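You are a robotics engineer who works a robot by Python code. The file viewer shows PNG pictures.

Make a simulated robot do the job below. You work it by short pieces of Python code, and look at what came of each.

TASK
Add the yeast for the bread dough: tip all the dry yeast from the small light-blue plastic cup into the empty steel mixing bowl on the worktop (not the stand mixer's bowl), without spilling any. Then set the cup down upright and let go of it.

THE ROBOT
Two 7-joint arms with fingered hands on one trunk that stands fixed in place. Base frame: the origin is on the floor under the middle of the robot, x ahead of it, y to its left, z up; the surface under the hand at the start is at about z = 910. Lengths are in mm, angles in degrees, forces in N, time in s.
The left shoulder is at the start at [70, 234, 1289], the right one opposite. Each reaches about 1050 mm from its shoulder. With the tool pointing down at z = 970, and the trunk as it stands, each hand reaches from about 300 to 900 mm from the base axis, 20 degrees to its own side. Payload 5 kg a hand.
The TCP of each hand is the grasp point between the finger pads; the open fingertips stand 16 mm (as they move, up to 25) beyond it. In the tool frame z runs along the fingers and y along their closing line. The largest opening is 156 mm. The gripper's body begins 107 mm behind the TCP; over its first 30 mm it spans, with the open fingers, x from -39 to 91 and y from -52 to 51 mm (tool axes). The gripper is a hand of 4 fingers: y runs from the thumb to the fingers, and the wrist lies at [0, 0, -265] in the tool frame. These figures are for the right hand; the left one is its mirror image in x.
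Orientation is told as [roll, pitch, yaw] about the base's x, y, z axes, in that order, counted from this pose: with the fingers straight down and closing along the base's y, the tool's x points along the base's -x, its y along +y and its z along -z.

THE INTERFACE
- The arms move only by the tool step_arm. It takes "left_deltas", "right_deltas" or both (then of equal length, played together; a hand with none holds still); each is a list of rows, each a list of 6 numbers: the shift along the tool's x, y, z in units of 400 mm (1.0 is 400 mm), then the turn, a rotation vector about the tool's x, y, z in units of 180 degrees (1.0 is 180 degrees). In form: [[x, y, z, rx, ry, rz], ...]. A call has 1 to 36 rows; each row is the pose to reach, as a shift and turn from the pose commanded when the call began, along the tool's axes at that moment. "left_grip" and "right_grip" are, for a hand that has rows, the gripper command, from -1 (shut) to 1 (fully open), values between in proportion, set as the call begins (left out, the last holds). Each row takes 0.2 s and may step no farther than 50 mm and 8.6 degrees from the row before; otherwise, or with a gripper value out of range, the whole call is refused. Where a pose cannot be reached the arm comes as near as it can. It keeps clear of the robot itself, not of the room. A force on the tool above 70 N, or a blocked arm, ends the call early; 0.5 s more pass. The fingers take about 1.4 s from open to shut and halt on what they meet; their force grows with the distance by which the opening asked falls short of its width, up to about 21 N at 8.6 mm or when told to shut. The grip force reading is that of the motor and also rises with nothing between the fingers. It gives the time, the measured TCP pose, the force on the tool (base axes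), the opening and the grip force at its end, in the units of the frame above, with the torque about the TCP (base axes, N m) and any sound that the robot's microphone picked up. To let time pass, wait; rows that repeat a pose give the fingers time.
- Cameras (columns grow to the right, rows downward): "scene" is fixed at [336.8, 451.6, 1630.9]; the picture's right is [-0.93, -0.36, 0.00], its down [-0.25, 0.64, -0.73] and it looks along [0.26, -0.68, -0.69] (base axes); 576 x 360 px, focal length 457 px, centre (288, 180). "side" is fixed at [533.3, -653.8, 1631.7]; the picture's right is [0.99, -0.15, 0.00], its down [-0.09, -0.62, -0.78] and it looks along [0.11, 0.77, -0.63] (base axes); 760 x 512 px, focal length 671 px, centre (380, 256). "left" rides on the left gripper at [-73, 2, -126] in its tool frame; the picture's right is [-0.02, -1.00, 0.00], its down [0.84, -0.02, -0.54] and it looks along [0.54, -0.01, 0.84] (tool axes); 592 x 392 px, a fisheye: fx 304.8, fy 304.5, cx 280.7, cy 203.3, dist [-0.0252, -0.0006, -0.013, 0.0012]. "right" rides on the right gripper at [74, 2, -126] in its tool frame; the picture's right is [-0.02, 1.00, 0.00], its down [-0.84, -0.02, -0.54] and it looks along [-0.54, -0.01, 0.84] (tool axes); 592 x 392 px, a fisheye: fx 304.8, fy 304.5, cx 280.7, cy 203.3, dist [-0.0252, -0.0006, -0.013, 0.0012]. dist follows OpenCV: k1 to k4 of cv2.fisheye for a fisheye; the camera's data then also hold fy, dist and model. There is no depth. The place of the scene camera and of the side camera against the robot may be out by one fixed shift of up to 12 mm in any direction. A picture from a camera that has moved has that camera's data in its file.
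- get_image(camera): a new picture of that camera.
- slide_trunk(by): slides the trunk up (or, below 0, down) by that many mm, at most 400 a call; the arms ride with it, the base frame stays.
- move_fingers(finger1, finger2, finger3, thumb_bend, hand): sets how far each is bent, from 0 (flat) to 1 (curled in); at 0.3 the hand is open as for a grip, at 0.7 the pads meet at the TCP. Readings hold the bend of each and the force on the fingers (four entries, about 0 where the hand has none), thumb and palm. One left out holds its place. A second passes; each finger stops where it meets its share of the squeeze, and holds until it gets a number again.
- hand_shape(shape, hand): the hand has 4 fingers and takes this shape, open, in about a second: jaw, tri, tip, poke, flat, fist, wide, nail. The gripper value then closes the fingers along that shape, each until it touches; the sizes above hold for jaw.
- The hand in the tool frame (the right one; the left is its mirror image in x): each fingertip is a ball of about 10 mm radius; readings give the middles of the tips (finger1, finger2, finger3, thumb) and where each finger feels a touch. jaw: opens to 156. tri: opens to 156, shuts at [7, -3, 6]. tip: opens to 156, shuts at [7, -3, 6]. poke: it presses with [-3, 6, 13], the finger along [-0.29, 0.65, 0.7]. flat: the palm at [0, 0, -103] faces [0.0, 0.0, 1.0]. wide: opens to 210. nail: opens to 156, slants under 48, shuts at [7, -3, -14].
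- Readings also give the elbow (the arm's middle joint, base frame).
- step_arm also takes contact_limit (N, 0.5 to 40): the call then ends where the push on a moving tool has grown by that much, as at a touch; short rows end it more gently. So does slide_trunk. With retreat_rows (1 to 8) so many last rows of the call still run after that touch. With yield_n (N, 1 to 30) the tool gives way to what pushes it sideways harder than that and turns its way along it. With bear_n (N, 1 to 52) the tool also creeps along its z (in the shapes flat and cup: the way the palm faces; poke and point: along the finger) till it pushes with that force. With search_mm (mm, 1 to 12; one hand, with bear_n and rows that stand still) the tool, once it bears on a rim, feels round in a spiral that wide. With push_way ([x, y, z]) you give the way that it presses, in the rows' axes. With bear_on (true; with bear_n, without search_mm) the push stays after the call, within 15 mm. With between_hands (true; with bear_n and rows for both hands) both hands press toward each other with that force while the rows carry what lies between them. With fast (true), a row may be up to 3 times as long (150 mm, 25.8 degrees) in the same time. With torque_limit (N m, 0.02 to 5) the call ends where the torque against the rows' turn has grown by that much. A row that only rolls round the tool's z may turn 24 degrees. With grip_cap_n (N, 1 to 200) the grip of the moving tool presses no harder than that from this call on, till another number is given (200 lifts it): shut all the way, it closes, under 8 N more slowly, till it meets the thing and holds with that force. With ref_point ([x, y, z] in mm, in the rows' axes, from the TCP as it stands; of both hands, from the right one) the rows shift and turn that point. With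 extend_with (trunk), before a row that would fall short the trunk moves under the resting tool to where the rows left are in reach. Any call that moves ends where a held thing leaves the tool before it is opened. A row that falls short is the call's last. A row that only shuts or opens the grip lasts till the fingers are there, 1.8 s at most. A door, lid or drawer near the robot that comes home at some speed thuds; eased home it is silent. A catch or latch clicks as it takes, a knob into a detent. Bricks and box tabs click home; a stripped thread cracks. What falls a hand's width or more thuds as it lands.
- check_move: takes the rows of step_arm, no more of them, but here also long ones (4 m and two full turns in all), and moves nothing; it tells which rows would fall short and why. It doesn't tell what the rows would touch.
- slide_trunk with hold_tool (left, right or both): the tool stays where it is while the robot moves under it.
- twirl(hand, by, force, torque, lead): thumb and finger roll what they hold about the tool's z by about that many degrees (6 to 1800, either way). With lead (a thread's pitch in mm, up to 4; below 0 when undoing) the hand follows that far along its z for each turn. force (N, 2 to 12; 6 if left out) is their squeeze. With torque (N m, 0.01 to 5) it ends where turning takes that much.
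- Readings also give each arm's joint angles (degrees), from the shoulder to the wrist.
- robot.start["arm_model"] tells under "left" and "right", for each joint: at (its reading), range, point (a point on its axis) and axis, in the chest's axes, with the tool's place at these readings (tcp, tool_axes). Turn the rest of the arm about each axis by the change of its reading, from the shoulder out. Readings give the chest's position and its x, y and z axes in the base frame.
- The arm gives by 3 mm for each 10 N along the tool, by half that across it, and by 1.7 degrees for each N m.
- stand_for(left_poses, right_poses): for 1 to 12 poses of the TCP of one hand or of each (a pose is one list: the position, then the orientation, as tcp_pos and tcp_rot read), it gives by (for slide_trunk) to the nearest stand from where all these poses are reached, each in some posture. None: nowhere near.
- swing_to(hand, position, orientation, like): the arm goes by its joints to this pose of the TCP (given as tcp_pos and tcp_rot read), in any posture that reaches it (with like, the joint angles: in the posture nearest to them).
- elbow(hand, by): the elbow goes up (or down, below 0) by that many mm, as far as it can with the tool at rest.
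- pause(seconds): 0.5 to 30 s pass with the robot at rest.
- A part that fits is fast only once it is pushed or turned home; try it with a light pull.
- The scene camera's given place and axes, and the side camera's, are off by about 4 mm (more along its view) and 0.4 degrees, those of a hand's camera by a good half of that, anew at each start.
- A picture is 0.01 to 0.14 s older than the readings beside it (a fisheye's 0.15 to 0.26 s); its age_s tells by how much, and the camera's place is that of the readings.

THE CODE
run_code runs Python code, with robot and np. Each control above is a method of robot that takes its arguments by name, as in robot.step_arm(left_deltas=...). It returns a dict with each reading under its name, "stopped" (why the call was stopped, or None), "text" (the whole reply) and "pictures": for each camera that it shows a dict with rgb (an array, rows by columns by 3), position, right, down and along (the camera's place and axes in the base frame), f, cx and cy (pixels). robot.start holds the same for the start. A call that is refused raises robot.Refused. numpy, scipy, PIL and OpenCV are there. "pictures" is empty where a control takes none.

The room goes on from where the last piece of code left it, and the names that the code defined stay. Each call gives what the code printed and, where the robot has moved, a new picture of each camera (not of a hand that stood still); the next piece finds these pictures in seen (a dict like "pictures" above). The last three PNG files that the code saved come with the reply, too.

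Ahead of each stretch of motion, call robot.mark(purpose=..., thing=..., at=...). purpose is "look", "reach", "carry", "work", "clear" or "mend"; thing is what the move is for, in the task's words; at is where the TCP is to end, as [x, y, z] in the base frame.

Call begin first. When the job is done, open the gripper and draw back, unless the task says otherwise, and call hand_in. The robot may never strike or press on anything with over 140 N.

Request:
begin()

```text
The code runs in /workdir/runs/start0.
clock: 0.0
left_tcp_pos: [604.1, 124.1, 1304.2]
left_tcp_rot: [0.0, 0.0, 0.0]
left_force: [0.1, -0.1, -0.5]
left_torque: [0.02, -0.01, -0.01]
left_width: 156.0
left_grasp_force: 0.0
left_shape: jaw
left_bend: [0.3, 0.3, 0.3, 0.3]
left_finger forces: [0.0, 0.1, 0.0, 0.0, 0.0, 0.1]
left_fingertips: [[-21.7, 88.2, 6.7], [21.7, 88.3, 6.6], [21.4, -87.6, 5.9], [-21.6, -87.5, 5.9]]
left_joint angles: [106.9, 36.3, -77.0, 77.1, -81.0, 115.2, -45.6]
left_elbow: [355.6, 416.6, 1380.1]
right_tcp_pos: [493.0, -290.3, 1240.0]
right_tcp_rot: [0.0, 0.0, -0.1]
right_force: [-0.1, -0.5, 0.9]
right_torque: [-0.02, 0.01, 0.01]
right_width: 156.0
right_grasp_force: 0.1
right_shape: jaw
right_bend: [0.3, 0.3, 0.3, 0.3]
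right_finger forces: [0.0, 0.0, 0.0, 0.0, 0.1, 0.1]
right_fingertips: [[22.1, 86.0, 5.5], [-21.9, 86.9, 6.9], [-21.9, -86.4, 6.3], [21.8, -87.1, 6.5]]
right_joint angles: [-5.7, 128.9, 16.6, 107.7, -50.6, 86.0, 114.2]
right_elbow: [122.2, -500.4, 1514.3]
trunk travel left (down, up): [-675.0, 265.0]
chest position: [-0.1, 0.7, 1290.1]
chest axes: [[1.0, -0.0002, -0.0002], [0.0002, 1.0, 0.0001], [0.0002, -0.0001, 1.0]]
at 0 s; pictures: scene, right, left, side
```

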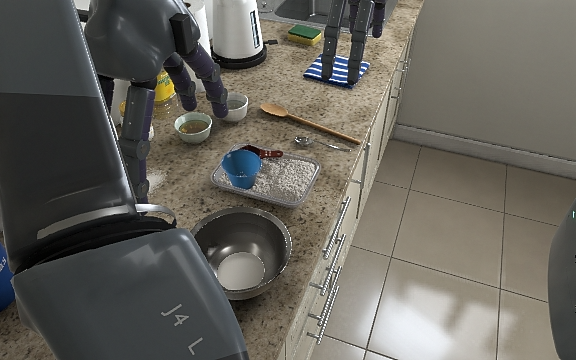

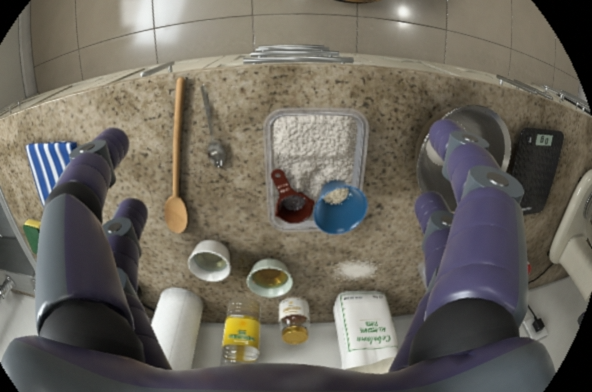

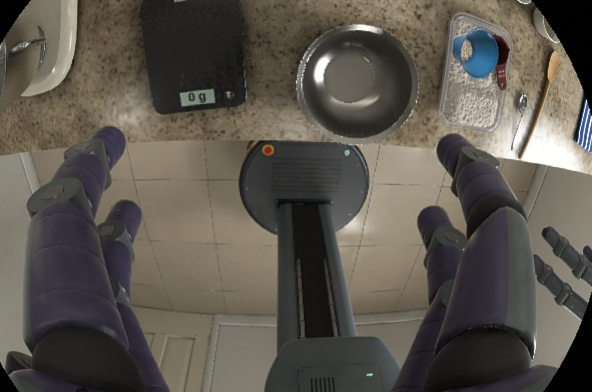

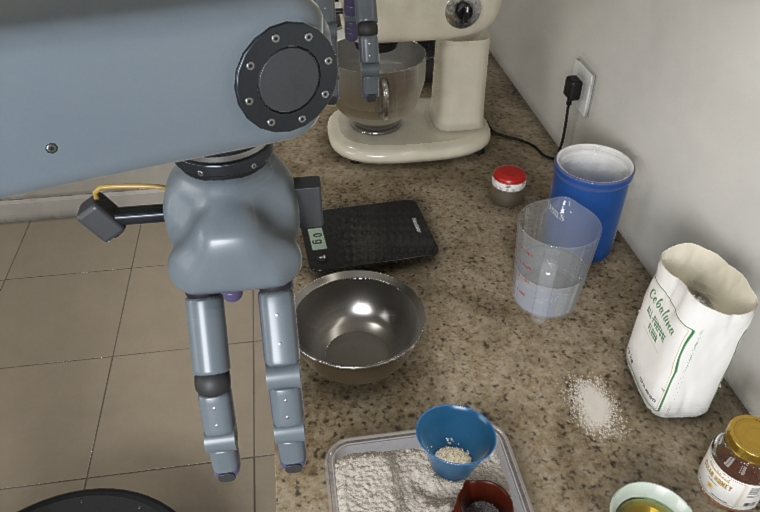

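```python
from PIL import Image
import cv2, json
S=robot.start
print(S.keys())
for k,v in S['pictures'].items():
    print(k,{a:(b if a!='rgb' else b.shape) for a,b in v.items()})
print(S['arm_model'])
def crop(p,box,s,name):
    im=Image.fromarray(p['rgb']).crop(box); im=im.resize((im.width*s,im.height*s),Image.LANCZOS); im.save(name)
P=S['pictures']
crop(P['side'],(300,360,560,512),5,'a.png')
crop(P['scene'],(180,110,360,230),7,'b.png')
crop(P['right'],(240,90,400,260),7,'c.png')
```

```text
dict_keys(['stopped', 'text', 'clock', 'left_tcp_pos', 'left_tcp_rot', 'left_force', 'left_torque', 'left_width', 'left_grasp_force', 'left_shape', 'left_bend', 'left_finger forces', 'left_fingertips', 'left_joint angles', 'left_elbow', 'right_tcp_pos', 'right_tcp_rot', 'right_force', 'right_torque', 'right_width', 'right_grasp_force', 'right_shape', 'right_bend', 'right_finger forces', 'right_fingertips', 'right_joint angles', 'right_elbow', 'trunk travel left (down, up)', 'chest position', 'chest axes', 'pictures', 'arm_model'])
scene {'position': array([ 336.8,  451.6, 1630.9]), 'right': array([-0.9334, -0.3589,  0.    ]), 'down': array([-0.2461,  0.6401, -0.7279]), 'along': array([ 0.2612, -0.6794, -0.6857]), 'f': 457.3, 'cx': 288.0, 'cy': 180.0, 'age_s': 0.12, 'rgb': (360, 576, 3)}
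right {'position': array([ 419.6, -286.9, 1364.1]), 'right': array([2.530e-02, 9.997e-01, 5.000e-04]), 'down': array([ 0.8371, -0.0215,  0.5467]), 'along': array([ 0.5465, -0.0134, -0.8374]), 'f': 304.8, 'cx': 280.7, 'cy': 203.3, 'fy': 304.5, 'dist': array([-0.0252, -0.0006, -0.013 ,  0.0012]), 'model': 'fisheye', 'age_s': 0.167, 'rgb': (392, 592, 3)}
left {'position': array([ 677.3,  126.3, 1428.8]), 'right': array([ 2.450e-02, -9.997e-01,  6.000e-04]), 'down': array([-0.838 , -0.0202,  0.5452]), 'along': array([-0.545 , -0.014 , -0.8383]), 'f': 304.8, 'cx': 280.7, 'cy': 203.3, 'fy': 304.5, 'dist': array([-0.0252, -0.0006, -0.013 ,  0.0012]), 'model': 'fisheye', 'age_s': 0.165, 'rgb': (392, 592, 3)}
side {'position': array([ 533.3, -653.8, 1631.7]), 'right': array([ 0.9891, -0.1473,  0.    ]), 'down': array([-0.0921, -0.6186, -0.7803]), 'along': array([ 0.1149,  0.7718, -0.6254]), 'f': 670.7, 'cx': 380.0, 'cy': 256.0, 'age_s': 0.132, 'rgb': (512, 760, 3)}
{'left': {'at': [106.85, 36.29, -76.98, 77.05, -80.99, 115.16, -45.62], 'range': [[-66.0, 170.0], [-23.0, 147.0], [-147.0, 147.0], [2.0, 144.0], [-164.0, 164.0], [-115.0, 115.0], [-172.0, 172.0]], 'point': [[69.8, 157.1, 0.1], [69.8, 233.7, 0.1], [151.1, 296.1, 24.7], [356.8, 415.9, 94.8], [465.4, 355.0, 157.0], [603.9, 124.7, 279.3], [603.9, 124.7, 224.3]], 'axis': [[0.0, -1.0, 0.0001], [-0.2901, 0.0001, 0.957], [-0.7714, -0.5918, -0.2338], [0.4103, -0.1817, -0.8937], [-0.6469, 0.6327, -0.4256], [0.6991, 0.715, 0.0003], [-0.0006, 0.0002, 1.0]], 'slides': [False, False, False, False, False, False, False], 'tcp': [604.1, 124.7, 14.7], 'tool_axes': [[-1.0, -0.0005, -0.0006], [-0.0005, 1.0, -0.0002], [0.0006, -0.0002, -1.0]]}, 'right': {'at': [-5.73, 128.86, 16.63, 107.73, -50.63, 85.96, 114.22], 'range': [[-66.0, 170.0],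 [-23.0, 147.0], [-147.0, 147.0], [2.0, 144.0], [-164.0, 164.0], [-115.0, 115.0], [-172.0, 172.0]], 'point': [[69.8, -156.9, 0.1], [69.8, -233.5, 0.1], [76.4, -315.6, 65.9], [123.8, -501.2, 223.7], [258.6, -468.6, 235.0], [492.4, -289.4, 214.8], [492.4, -289.4, 159.8]], 'axis': [[0.0, -1.0, 0.0001], [-0.995, 0.0, 0.0997], [0.0626, -0.7786, 0.6244], [-0.2104, 0.6013, 0.7709], [0.9102, 0.4082, -0.07], [-0.4092, 0.9124, -0.0004], [0.0005, -0.0002, -1.0]], 'slides': [False, False, False, False, False, False, False], 'tcp': [492.6, -289.4, -49.8], 'tool_axes': [[-1.0, 0.001, -0.0005], [0.001, 1.0, -0.0002], [0.0005, -0.0002, -1.0]]}}
at 0 s; pictures: a.png, b.png, c.png
```

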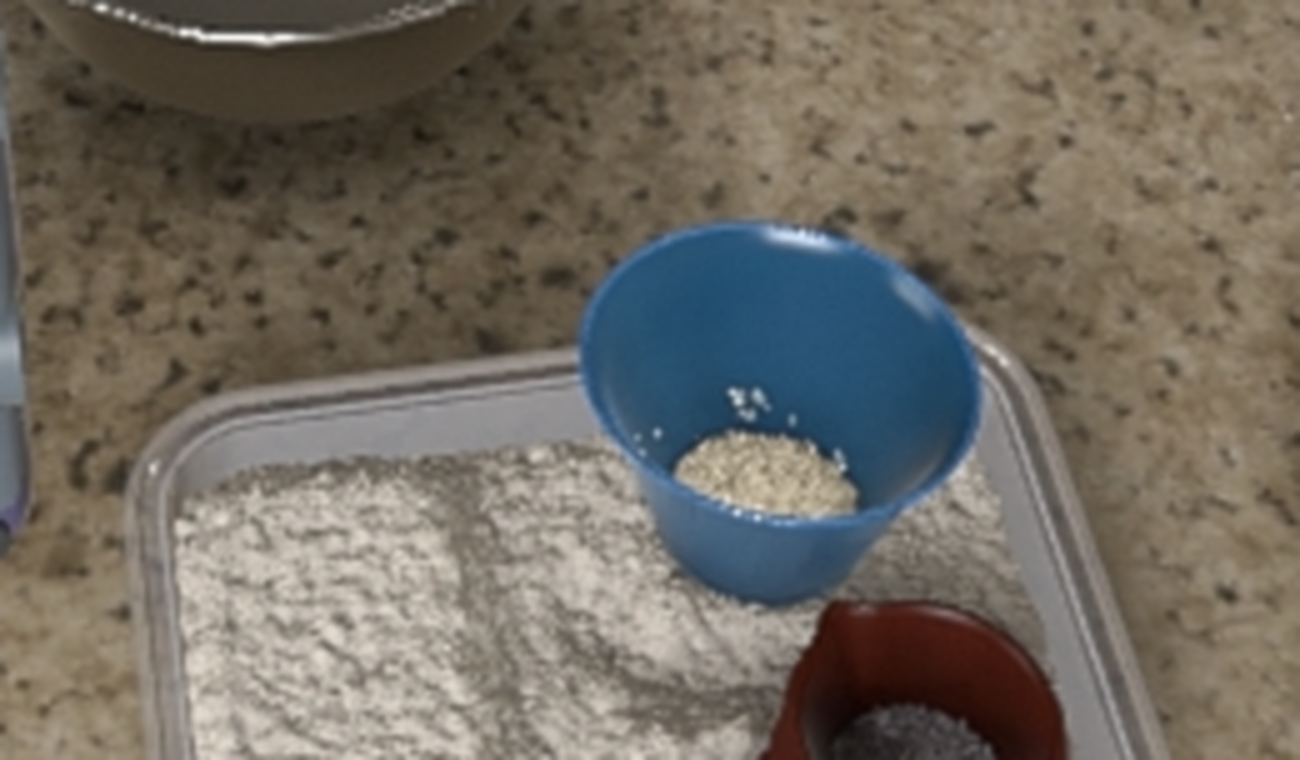

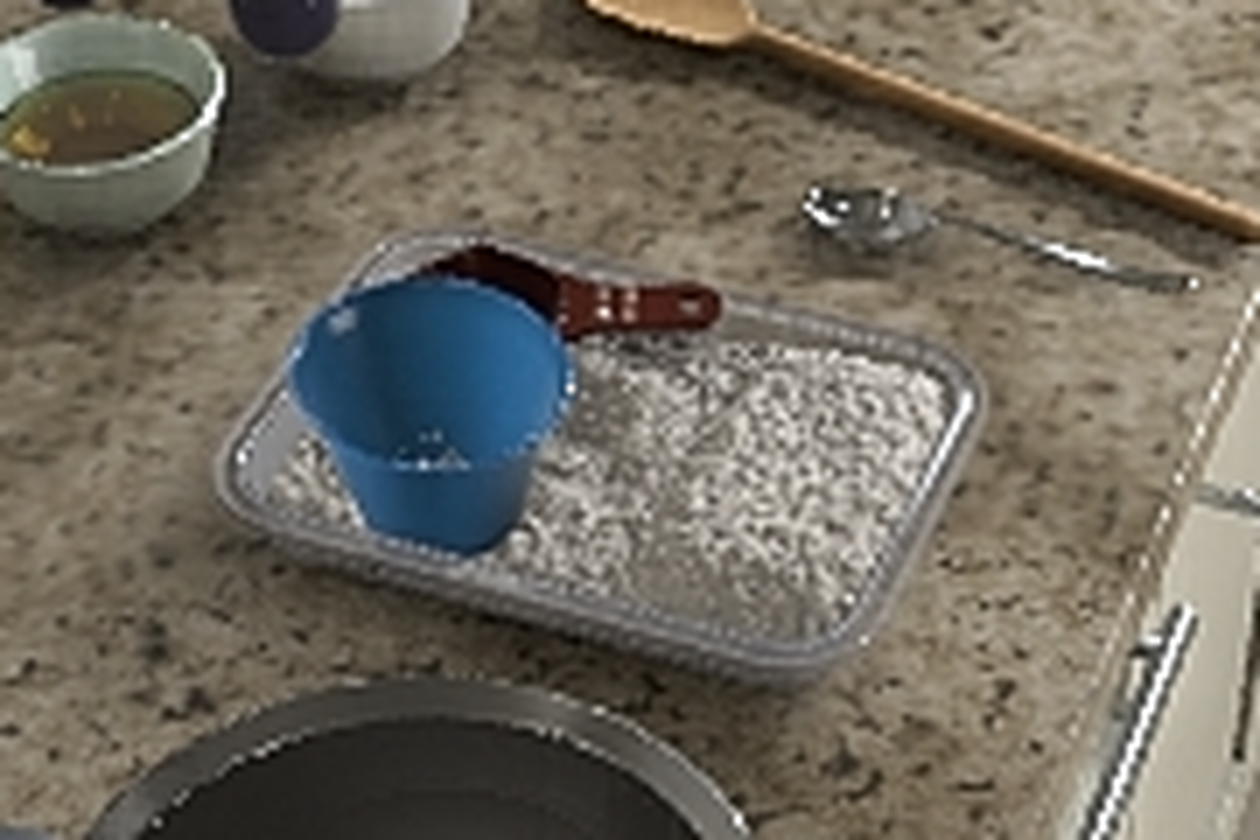

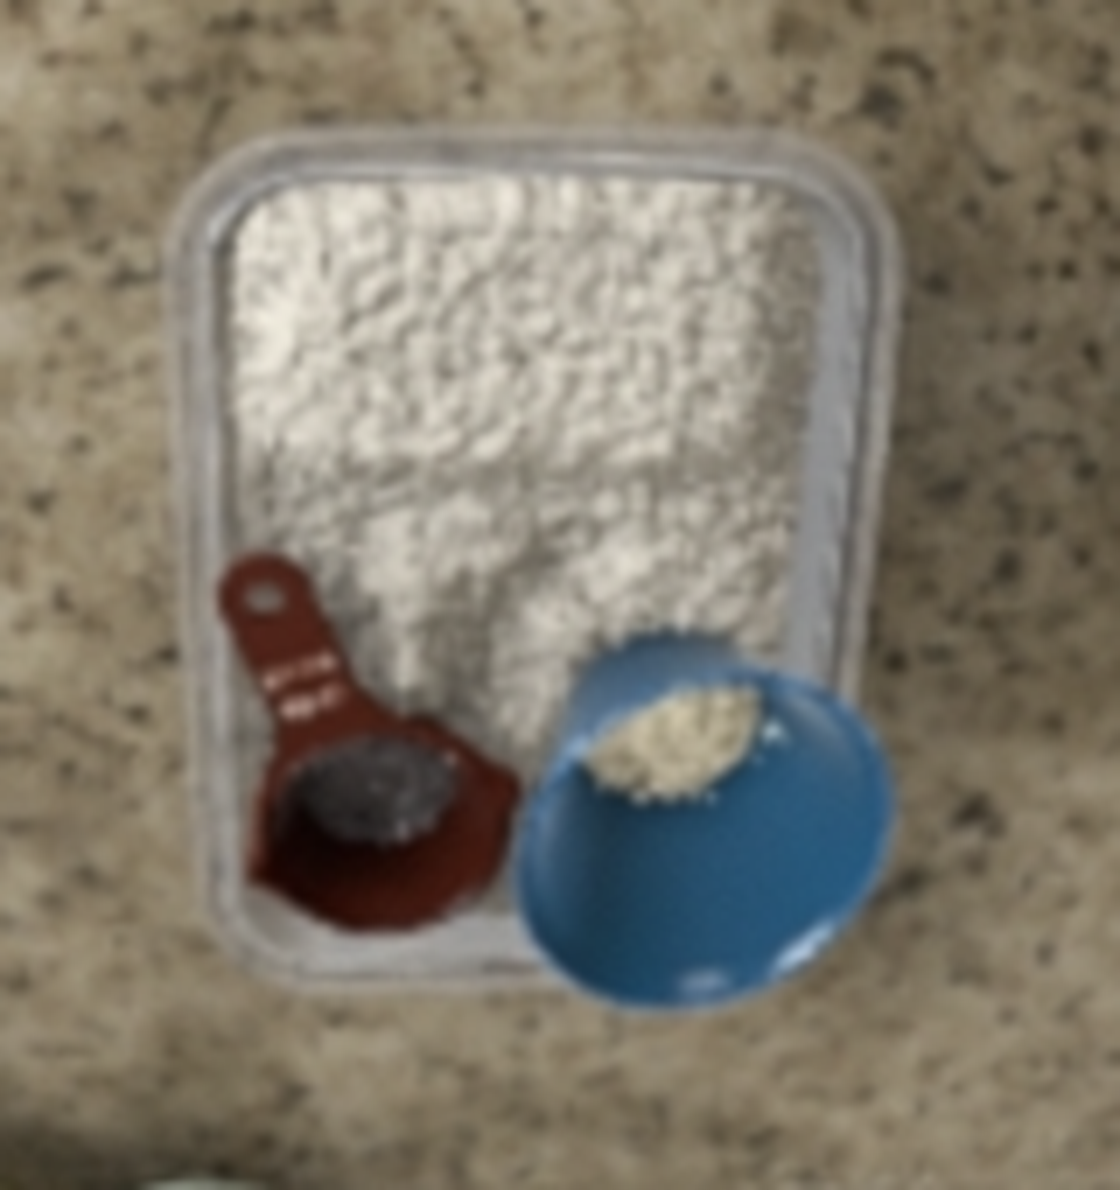

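```python
from scipy.optimize import least_squares
from scipy.spatial.transform import Rotation as Rot
def proj(p,X):
    X=np.atleast_2d(np.array(X,float)); d=X-np.array(p['position'])
    x=d@np.array(p['right']); y=d@np.array(p['down']); z=d@np.array(p['along'])
    if p.get('model')=='fisheye':
        r=np.hypot(x,y); th=np.arctan2(r,z); k=p['dist']
        td=th*(1+k[0]*th**2+k[1]*th**4+k[2]*th**6+k[3]*th**8)
        return np.c_[p['cx']+p['f']*td*x/r, p['cy']+p['fy']*td*y/r]
    return np.c_[p['cx']+p['f']*x/z, p['cy']+p['f']*y/z]
def ray(p,u,v):
    if p.get('model')=='fisheye':
        a=(u-p['cx'])/p['f']; b=(v-p['cy'])/p['fy']; td=np.hypot(a,b); k=p['dist']; th=td
        for i in range(30):
            th=td/(1+k[0]*th**2+k[1]*th**4+k[2]*th**6+k[3]*th**8)
        c=np.array([np.sin(th)*a/td,np.sin(th)*b/td,np.cos(th)])
    else:
        c=np.array([(u-p['cx'])/p['f'],(v-p['cy'])/p['f'],1.]); c/=np.linalg.norm(c)
    return c[0]*np.array(p['right'])+c[1]*np.array(p['down'])+c[2]*np.array(p['along'])
def onz(p,u,v,z):
    d=ray(p,u,v); o=np.array(p['position']); return o+d*(z-o[2])/d[2]
def tri(obs):
    A=np.zeros((3,3)); b=np.zeros(3)
    for p,u,v in obs:
        d=ray(p,u,v); M=np.eye(3)-np.outer(d,d); A+=M; b+=M@np.array(p['position'])
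    X=np.linalg.solve(A,b)
    return X,[np.round(proj(p,X)[0]-[u,v],1) for p,u,v in obs]
crop(P['left'],(420,0,560,150),8,'a.png')
crop(P['left'],(280,10,440,160),7,'b.png')
crop(P['side'],(270,240,450,400),7,'c.png')
print(tri([(P['side'],300+780/5,360+372/5),(P['scene'],180+432/7,110+372/7),(P['right'],240+705/7,90+835/7)]))
```

```text
(array([ 688.58490107, -198.87968568,  985.35849259]), [array([-0.9,  2.6]), array([1.8, 1.4]), array([1.3, 4.5])])
at 0 s; pictures: a.png, b.png, c.png
```

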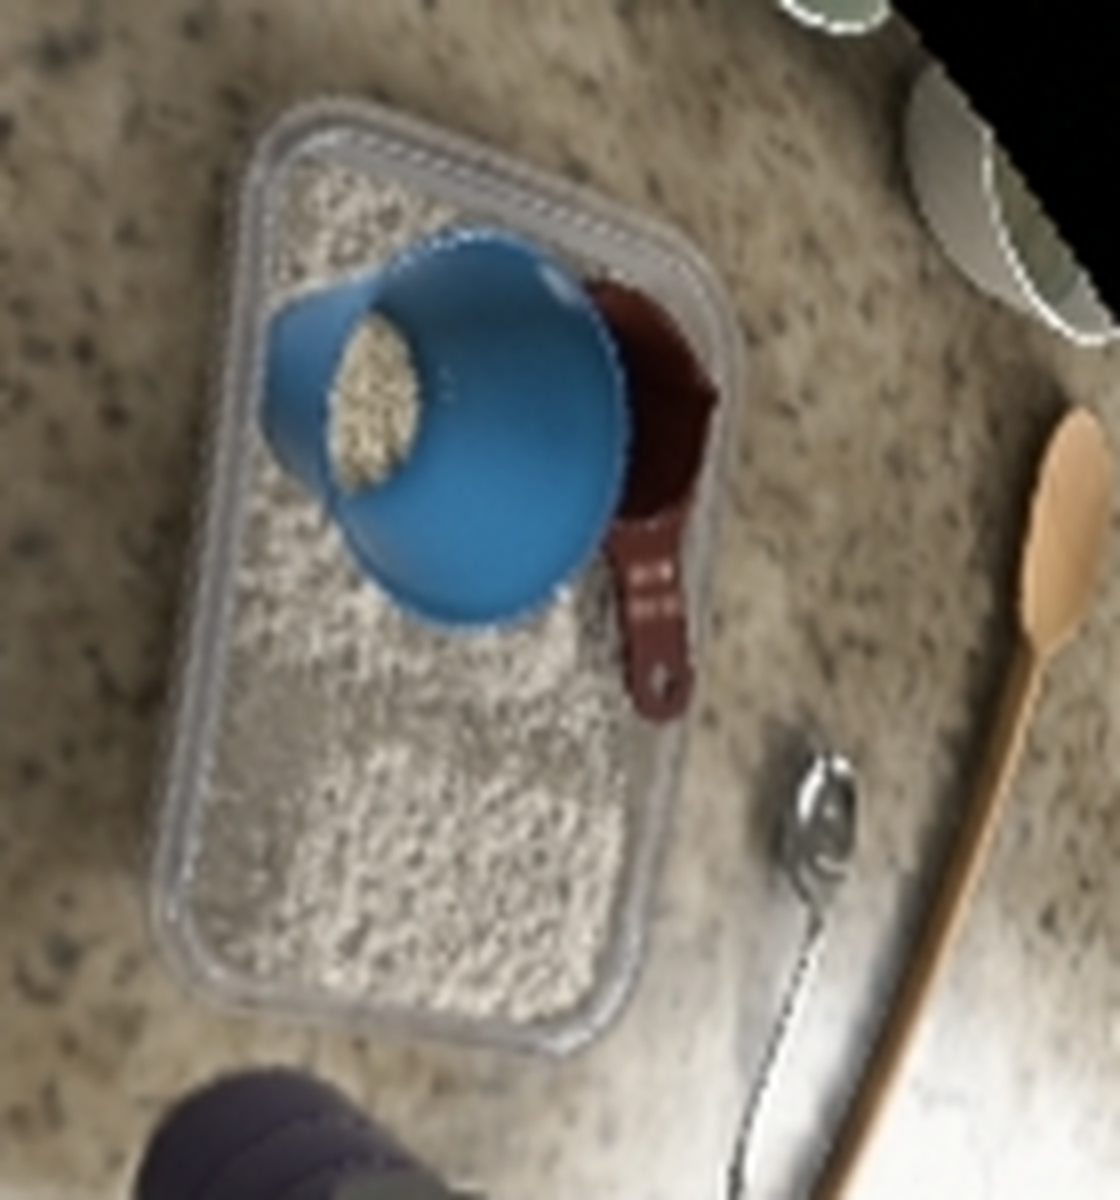

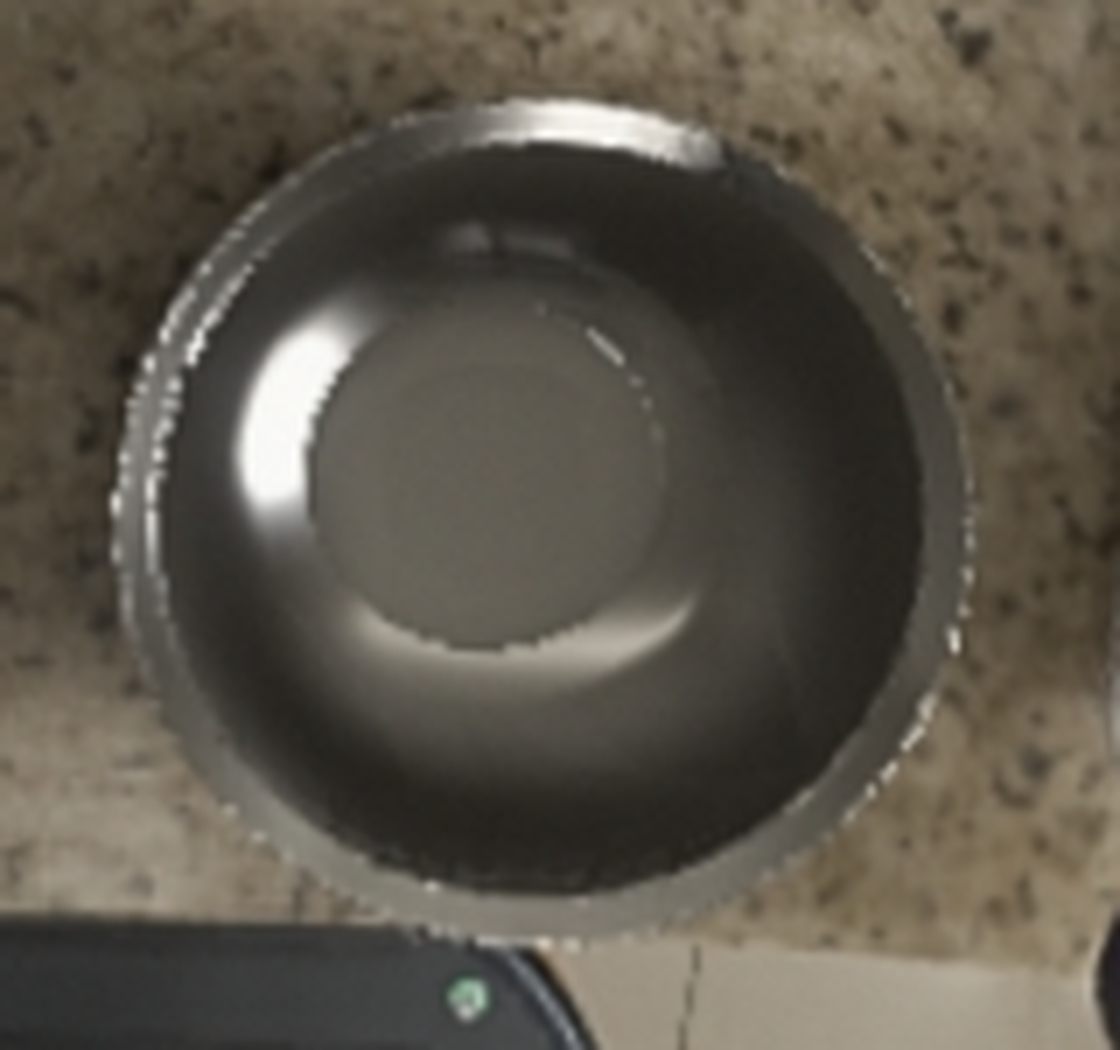

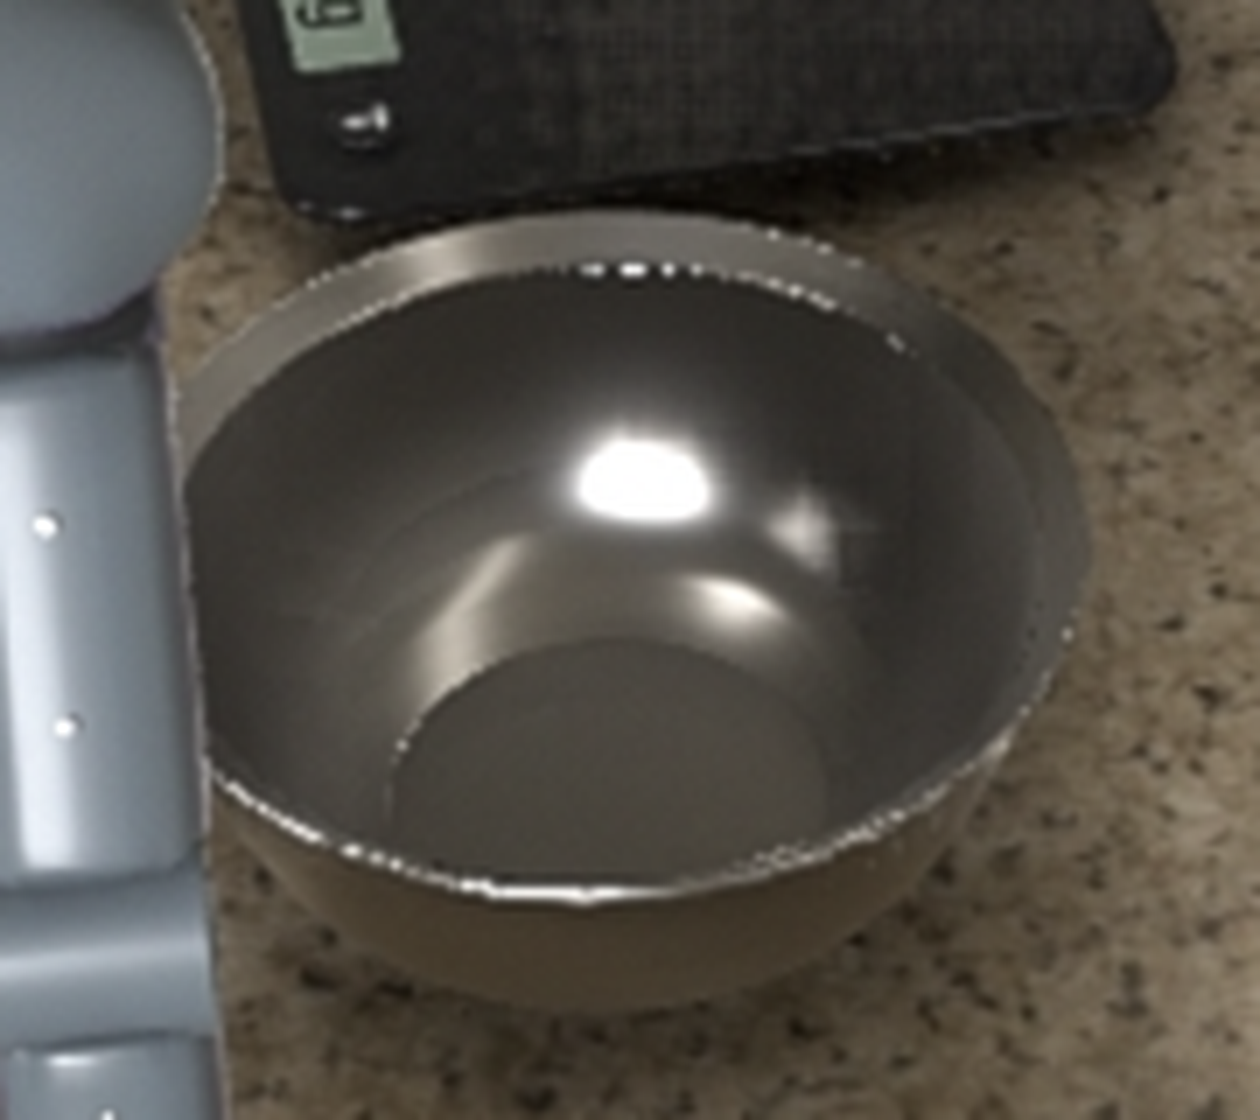

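```python
def pts(box,s,l): return np.array(l,float)/s+np.array(box)
cupobs={'side':pts((300,360),5,[(581,355),(600,290),(660,240),(750,220),(850,240),(930,295),(980,385),(960,460),(890,513),(790,529),(700,503),(620,445)]),
'scene':pts((180,110),7,[(290,370),(320,310),(400,275),(480,283),(550,325),(577,385),(540,445),(450,470),(370,460),(310,420)]),
'right':pts((240,90),7,[(513,860),(540,785),(690,675),(760,668),(850,705),(897,795),(860,900),(780,980),(670,1010),(570,980)]),
'left':pts((420,0),8,[(470,228),(560,260),(615,340),(630,430),(605,540),(540,610),(470,630),(390,600),(335,510),(322,420),(350,320),(400,255)])}
bowlobs={'left':pts((280,10),7,[(560,98),(760,155),(900,290),(972,520),(930,720),(780,875),(560,945),(330,890),(180,740),(112,520),(160,335),(310,165)]),
'side':pts((270,240),7,[(610,208),(830,250),(1000,360),(1092,540),(1030,715),(850,845),(590,903),(350,860),(215,780),(200,375),(380,255)]),
'scene':np.array([(242,207.0),(292.5,250),(191.5,237)])}
def circ(c,r,n=(0,0,1),N=720):
    n=np.array(n,float); n/=np.linalg.norm(n); a=np.cross(n,[0,1,0.01]); a/=np.linalg.norm(a); b=np.cross(n,a)
    t=np.linspace(0,2*np.pi,N); return np.array(c)+r*(np.outer(np.cos(t),a)+np.outer(np.sin(t),b))
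def cres(p,uv,c,r,n=(0,0,1)):
    q=proj(p,circ(c,r,n,360)); out=[]
    for w in uv:
        i=np.argmin(((q[:-1]-w)**2).sum(1)); t=q[i+1]-q[i-1 if i else -2]; t/=np.linalg.norm(t)
        out.append(t[0]*(w-q[i])[1]-t[1]*(w-q[i])[0])
    return np.array(out)
def shifted(p,s): q=dict(p); q['position']=np.array(p['position'])+s; return q
def f(x):
    r=[]
    for k in P:
        sh={'scene':x[10:13],'side':x[13:16],'left':x[16:19],'right':x[19:22]}[k]
        p=shifted(P[k],sh)
        r+=list(cres(p,cupobs[k],x[:3],x[3],(x[4],x[5],1))/0.5)
        if k in bowlobs and k!='scene': r+=list(cres(p,bowlobs[k],x[6:9],x[9])/0.5)
    r+=list(x[10:16]/8)+list(x[16:22]/3)
    return r
x0=np.r_[688,-199,985,43,0,0,570,30,990,90,np.zeros(12)]
s=least_squares(f,x0); print(np.round(s.x,2),np.std(s.fun))
```

```text
[ 6.8783e+02 -2.0127e+02  9.8486e+02  4.4110e+01 -1.0000e-02  4.0000e-02
  5.9723e+02  6.3700e+00  9.8661e+02  9.5690e+01 -7.0400e+00  2.7800e+00
  1.2100e+00 -9.8000e-01 -1.6200e+00 -8.1300e+00 -1.9700e+00  8.5000e-01
 -9.1000e-01  3.0900e+00 -1.0100e+00  1.8800e+00] 1.5397860591739956
at 0 s; pictures: none, as the robot has not moved
```

```python
np.set_printoptions(suppress=True,precision=2,linewidth=160)
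def rotcam(p,s,rv):
    q=dict(p); q['position']=np.array(p['position'])+s; R=Rot.from_rotvec(np.radians(rv)).as_matrix()
    for a in('right','down','along'): q[a]=R@np.array(p[a])
    return q
order=['scene','side','left','right']
def cams(x): return {k:rotcam(P[k],x[10+6*i:13+6*i],x[13+6*i:16+6*i]) for i,k in enumerate(order)}
def f(x,v=False):
    r=[]; C=cams(x)
    for k in order:
        p=C[k]
        a=cres(p,cupobs[k],x[:3],x[3],(x[4],x[5],1)); r+=list(a/0.4)
        if v: print(k,'cup',a)
        if k in bowlobs and k!='scene':
            a=cres(p,bowlobs[k],x[6:9],x[9]); r+=list(a/0.4)
            if v: print(k,'bowl',a)
    for i,k in enumerate(order):
        r+=list(x[10+6*i:13+6*i]/(7 if i<2 else 2))+list(x[13+6*i:16+6*i]/(0.4 if i<2 else 0.25))
    return r
x0=np.r_[688,-199,985,43,0,0,597,6,987,95,np.zeros(24)]
s=least_squares(f,x0); print(s.x[:10],'\n',s.x[10:].reshape(4,6),np.std(s.fun)); f(s.x,True)
C=cams(s.x)
from PIL import ImageDraw
def overlay(p,box,sc,curves,name=None):
    im=Image.fromarray(p['rgb']).crop(box); im=im.resize((im.width*sc,im.height*sc),Image.LANCZOS); d=ImageDraw.Draw(im)
    for c in curves:
        q=(proj(p,c)-np.array(box[:2]))*sc
        for w in q[::6] if len(q)>100 else q: d.ellipse([w[0]-1.5,w[1]-1.5,w[0]+1.5,w[1]+1.5],fill=(255,0,0))
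    if name: im.save(name)
    return im
cc=s.x[:3]
cur=[circ(cc,s.x[3],(s.x[4],s.x[5],1)),circ([cc[0],cc[1],925],26)]
ims=[overlay(C['side'],(400,390,520,510),6,cur),overlay(C['scene'],(210,135,290,215),9,cur),overlay(C['right'],(290,160,380,250),8,cur),overlay(C['left'],(435,10,515,90),9,cur)]
W=Image.new('RGB',(1440,1440))
for i,im in enumerate(ims): W.paste(im,((i%2)*720,(i//2)*720))
W.save('a.png')
```

```text
[ 685.61 -201.12  988.64   43.87   -0.01    0.04  595.45    5.38  989.72   95.27] 
 [[ -0.75   4.16   3.1   -0.33   0.67   0.02]
 [ -5.12   0.14 -11.12   0.13  -0.37   0.12]
 [ -1.31   0.81  -0.78  -0.21   0.32  -0.09]
 [  1.79  -1.16   1.43   0.24  -0.16  -0.13]] 1.7528709491704615
scene cup [ 0.03  0.85  0.61 -0.62 -1.41  0.28  1.11 -0.1  -0.65 -0.88]
side cup [ 1.05  1.46  0.75 -0.23 -1.11 -1.28  1.13  1.5   0.53 -0.27 -1.39 -0.8 ]
side bowl [ 1.1   0.3  -0.71  0.06 -0.23 -0.52  0.32  0.3   0.08 -1.24 -0.05]
left cup [ 0.43  1.23  0.53 -0.68 -1.49 -1.16  0.27  1.3   0.38 -0.46 -1.6  -0.95]
left bowl [ 0.03  0.08 -0.39 -0.16  0.91  0.02 -0.02  0.02 -0.48  0.57  0.02  0.25]
right cup [-0.43 -1.12  0.07  0.73  0.6  -0.13 -1.56 -0.08  0.84  0.81]
at 0 s; pictures: a.png
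```

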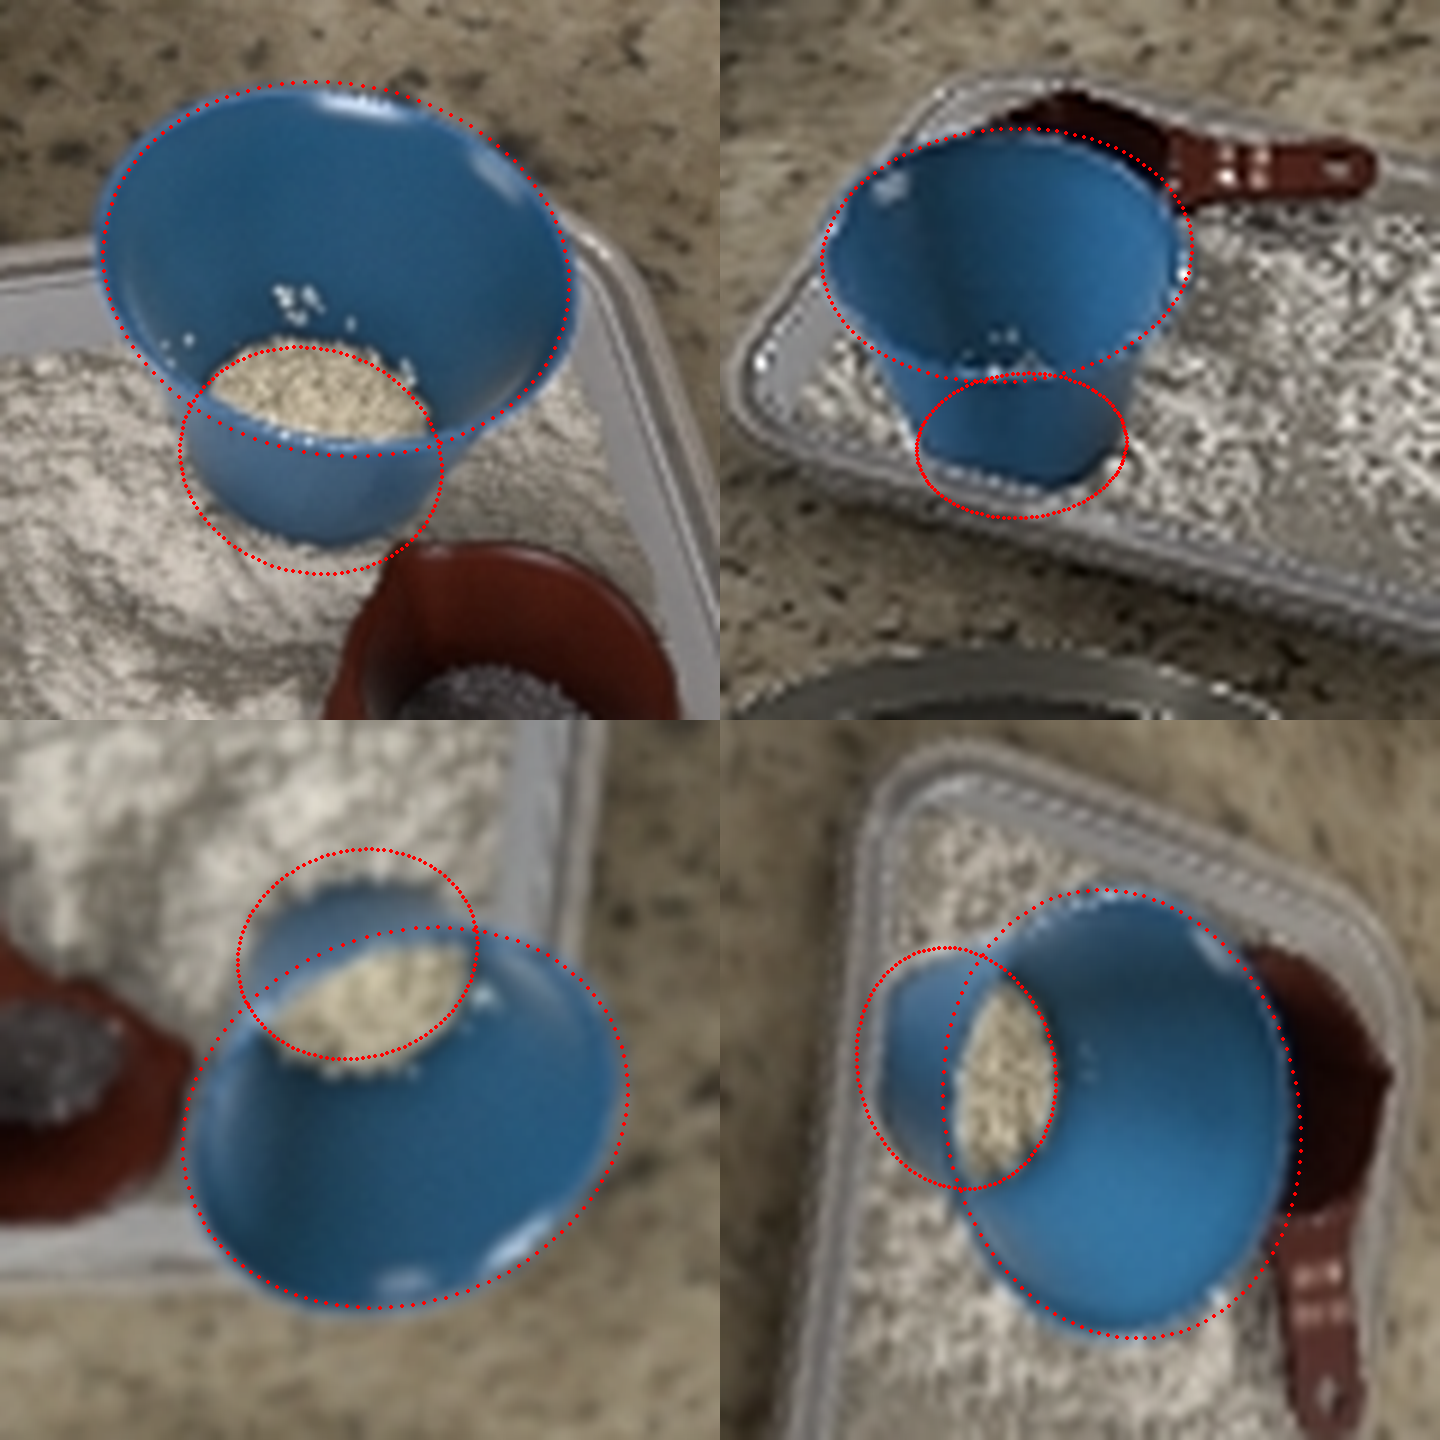

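```python
def ell(c,a,b,ph,n=(0,0),N=360):
    t=np.linspace(0,2*np.pi,N); u=np.array([np.cos(ph),np.sin(ph)]); v=np.array([-u[1],u[0]])
    xy=np.outer(a*np.cos(t),u)+np.outer(b*np.sin(t),v); z=-xy@np.array(n)
    return np.array(c)+np.c_[xy,z]
def curres(p,uv,cur):
    q=proj(p,cur); out=[]
    for w in uv:
        i=np.argmin(((q[:-1]-w)**2).sum(1)); t=q[i+1]-q[i-1 if i else -2]; t/=np.linalg.norm(t)
        out.append(t[0]*(w-q[i])[1]-t[1]*(w-q[i])[0])
    return np.array(out)
def f(x,v=False):
    r=[]; C=cams(x)
    for k in order:
        p=C[k]
        a=curres(p,cupobs[k],ell(x[:3],x[3],x[34],x[35],x[4:6])); r+=list(a/0.4)
        if v: print(k,'cup',a)
        if k in bowlobs and k!='scene':
            a=cres(p,bowlobs[k],x[6:9],x[9]); r+=list(a/0.4)
            if v: print(k,'bowl',a)
    for i,k in enumerate(order):
        r+=list(x[10+6*i:13+6*i]/(7 if i<2 else 2))+list(x[13+6*i:16+6*i]/(0.4 if i<2 else 0.25))
    return r
x0=np.r_[688,-199,985,46,0,0,597,6,987,95,np.zeros(24),41,-0.5]
s=least_squares(f,x0); print(s.x[:10],s.x[34],np.degrees(s.x[35]),'\n',s.x[10:34].reshape(4,6),np.std(s.fun)); f(s.x,True)
C=cams(s.x); X=s.x.copy()
# red scoop: handle hole, spout
print('hole',tri([(C['scene'],180+695/7,110+303/7),(C['right'],240+263/7,90+597/7),(C['left'],420+660/8,682/8)]))
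print('spout',tri([(C['side'],300+835/5,360+603/5),(C['right'],240+520/7,90+785/7)]))
print('spout2',tri([(C['scene'],180+490/7,110+247/7),(C['right'],240+250/7,90+878/7),(C['left'],420+718/8,397/8)]))
cc=X[:3]
cur=[ell(cc,X[3],X[34],X[35],X[4:6]),ell([cc[0],cc[1],932],X[3]*.55,X[34]*.55,X[35])]
ims=[overlay(C['side'],(400,390,520,510),6,cur),overlay(C['scene'],(210,135,290,215),9,cur),overlay(C['right'],(290,160,380,250),8,cur),overlay(C['left'],(435,10,515,90),9,cur)]
W=Image.new('RGB',(1440,1440))
for i,im in enumerate(ims): W.paste(im,((i%2)*720,(i//2)*720))
W.save('a.png')
```

```text
[ 688.85 -200.83  981.47   46.7    -0.01    0.    597.24    7.61  984.12   96.22] 41.77990284283093 -30.270753853540945 
 [[-0.78 -1.31 -3.19  0.1   0.24 -0.06]
 [-1.44 -2.17  3.76 -0.55  0.11 -0.05]
 [-0.78  0.61 -0.74  0.25  0.07 -0.03]
 [ 0.96 -0.33  0.7  -0.02 -0.13 -0.06]] 0.6801166775776356
scene cup [ 0.03  0.04  0.37 -0.   -0.35  0.21  0.33 -0.22  0.05  0.04]
side cup [-0.15 -0.17 -0.02  0.27  0.07 -0.59  0.05 -0.16 -0.1   0.42 -0.22 -0.28]
side bowl [ 0.91  0.04 -0.75  0.45  0.12 -0.52  0.09  0.18  0.27 -0.57  0.11]
left cup [ 0.28  0.2   0.05 -0.13  0.14  0.09  0.19  0.28 -0.09  0.09 -0.18  0.16]
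left bowl [-0.    0.09 -0.4  -0.28  0.72 -0.15 -0.11  0.01 -0.51  0.45 -0.14  0.11]
right cup [ 0.07 -0.06  0.05  0.12 -0.17  0.24 -0.51  0.33  0.19 -0.29]
hole (array([ 642.51, -297.66,  945.39]), [array([-0.3,  0.4]), array([ 0.1, -0.5]), array([0.6, 0.2])])
spout (array([ 696.1 , -238.84,  942.73]), [array([ 0.2, -0.3]), array([-0.1, -0.2])])
spout2 (array([ 719.53, -303.47,  944.03]), [array([-0.4, -0.3]), array([-0. , -0.7]), array([0., 0.])])
at 0 s; pictures: a.png
```

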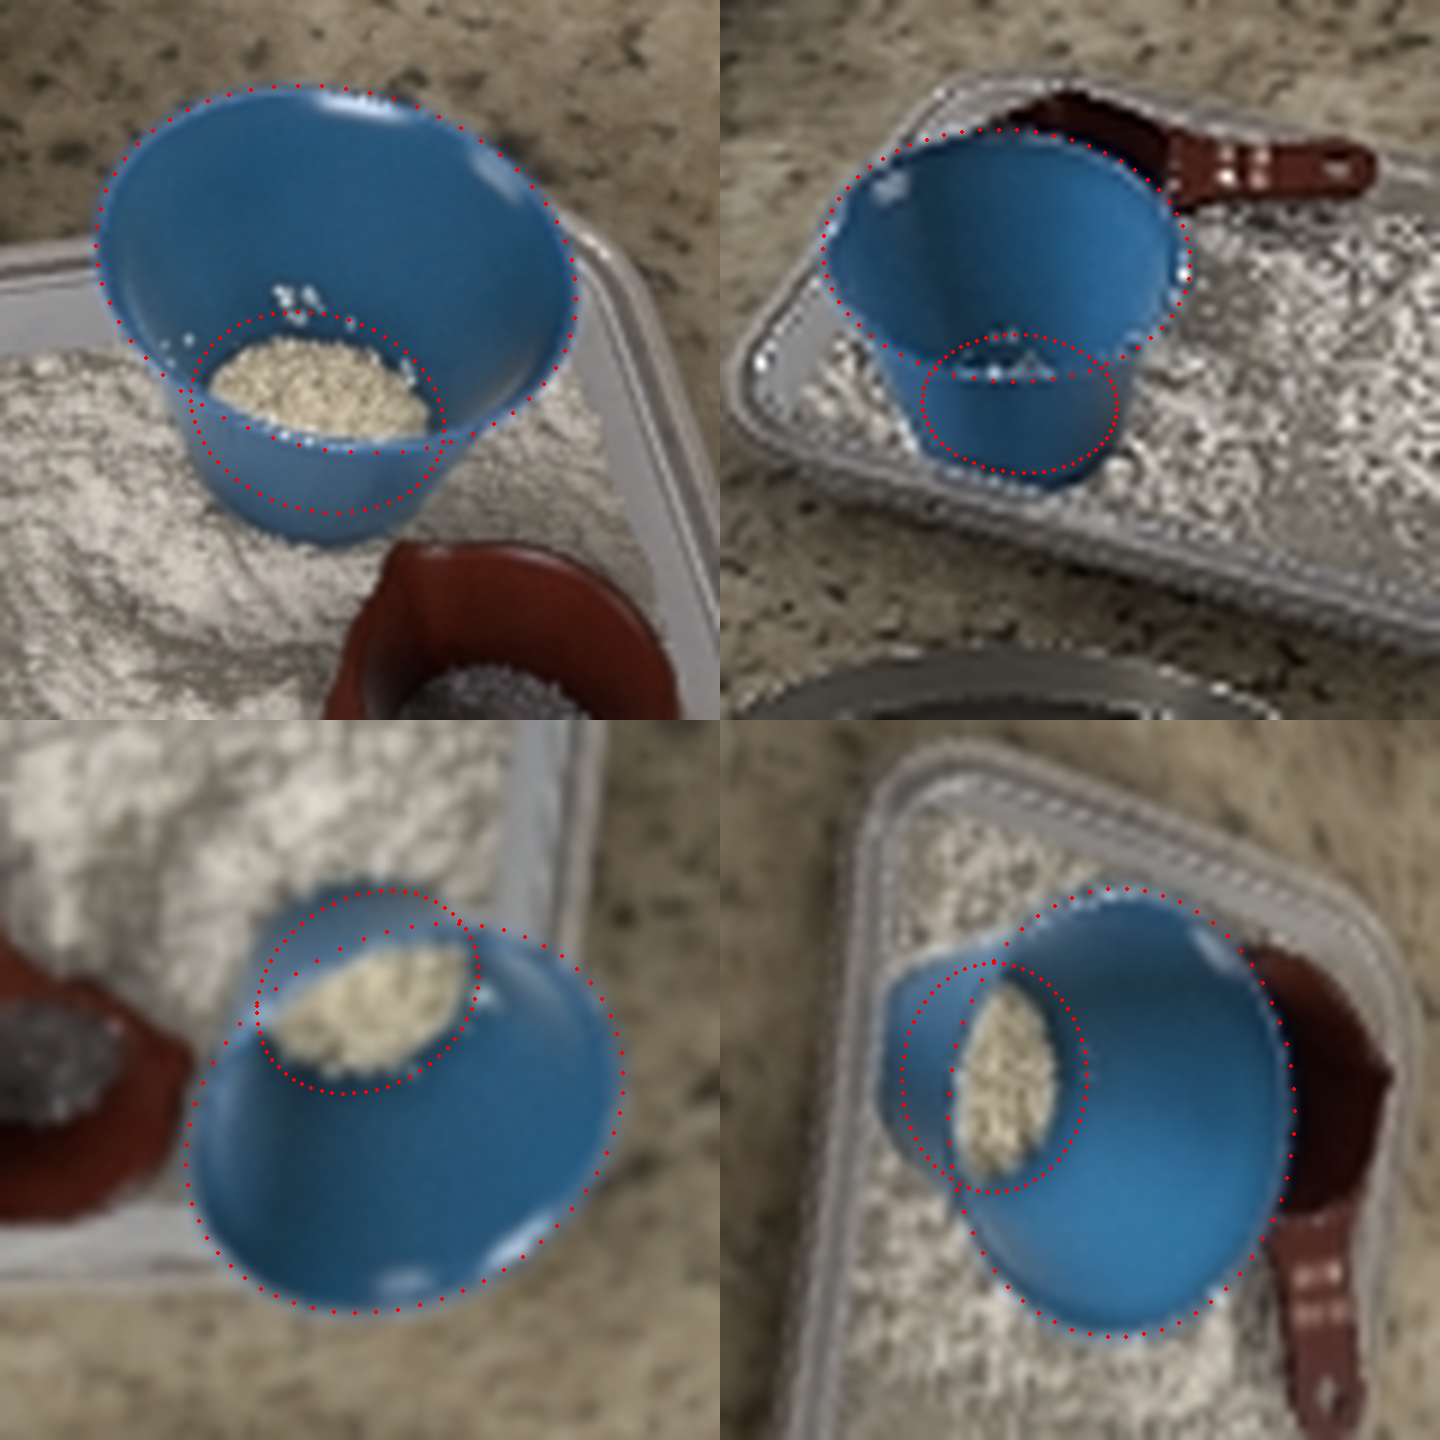

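```python
def ortho(p,z,xr,yr,sc):
    xs=np.arange(xr[1],xr[0],-1/sc); ys=np.arange(yr[1],yr[0],-1/sc)
    YY,XX=np.meshgrid(ys,xs); q=proj(p,np.c_[XX.ravel(),YY.ravel(),np.full(XX.size,z)])-0.5
    im=cv2.remap(p['rgb'],q[:,0].reshape(XX.shape).astype('f'),q[:,1].reshape(XX.shape).astype('f'),cv2.INTER_CUBIC)
    im=Image.fromarray(im); d=ImageDraw.Draw(im)
    for x in range(int(np.ceil(xr[0]/50))*50,xr[1],50):
        d.line([(0,(xr[1]-x)*sc),(12,(xr[1]-x)*sc)],fill=(255,255,0)); d.text((14,(xr[1]-x)*sc-5),str(x),fill=(255,255,0))
        for y in range(int(np.ceil(yr[0]/50))*50,yr[1],50):
            d.ellipse([(yr[1]-y)*sc-1,(xr[1]-x)*sc-1,(yr[1]-y)*sc+1,(xr[1]-x)*sc+1],fill=(255,255,0))
    for y in range(int(np.ceil(yr[0]/50))*50,yr[1],50): d.text(((yr[1]-y)*sc-10,2),str(y),fill=(255,255,0))
    return im
W=Image.new('RGB',(1500,1800))
for i,k in enumerate(order): W.paste(ortho(C[k],935,(490,790),(-360,-110),3),((i%2)*750,(i//2)*900))
W.save('a.png')
ortho(C['right'],910,(420,1120),(-700,300),1.4).save('b.png')
ortho(C['side'],910,(420,1120),(-400,600),1.4).save('c.png')
```

```text
at 0 s; pictures: a.png, b.png, c.png
```

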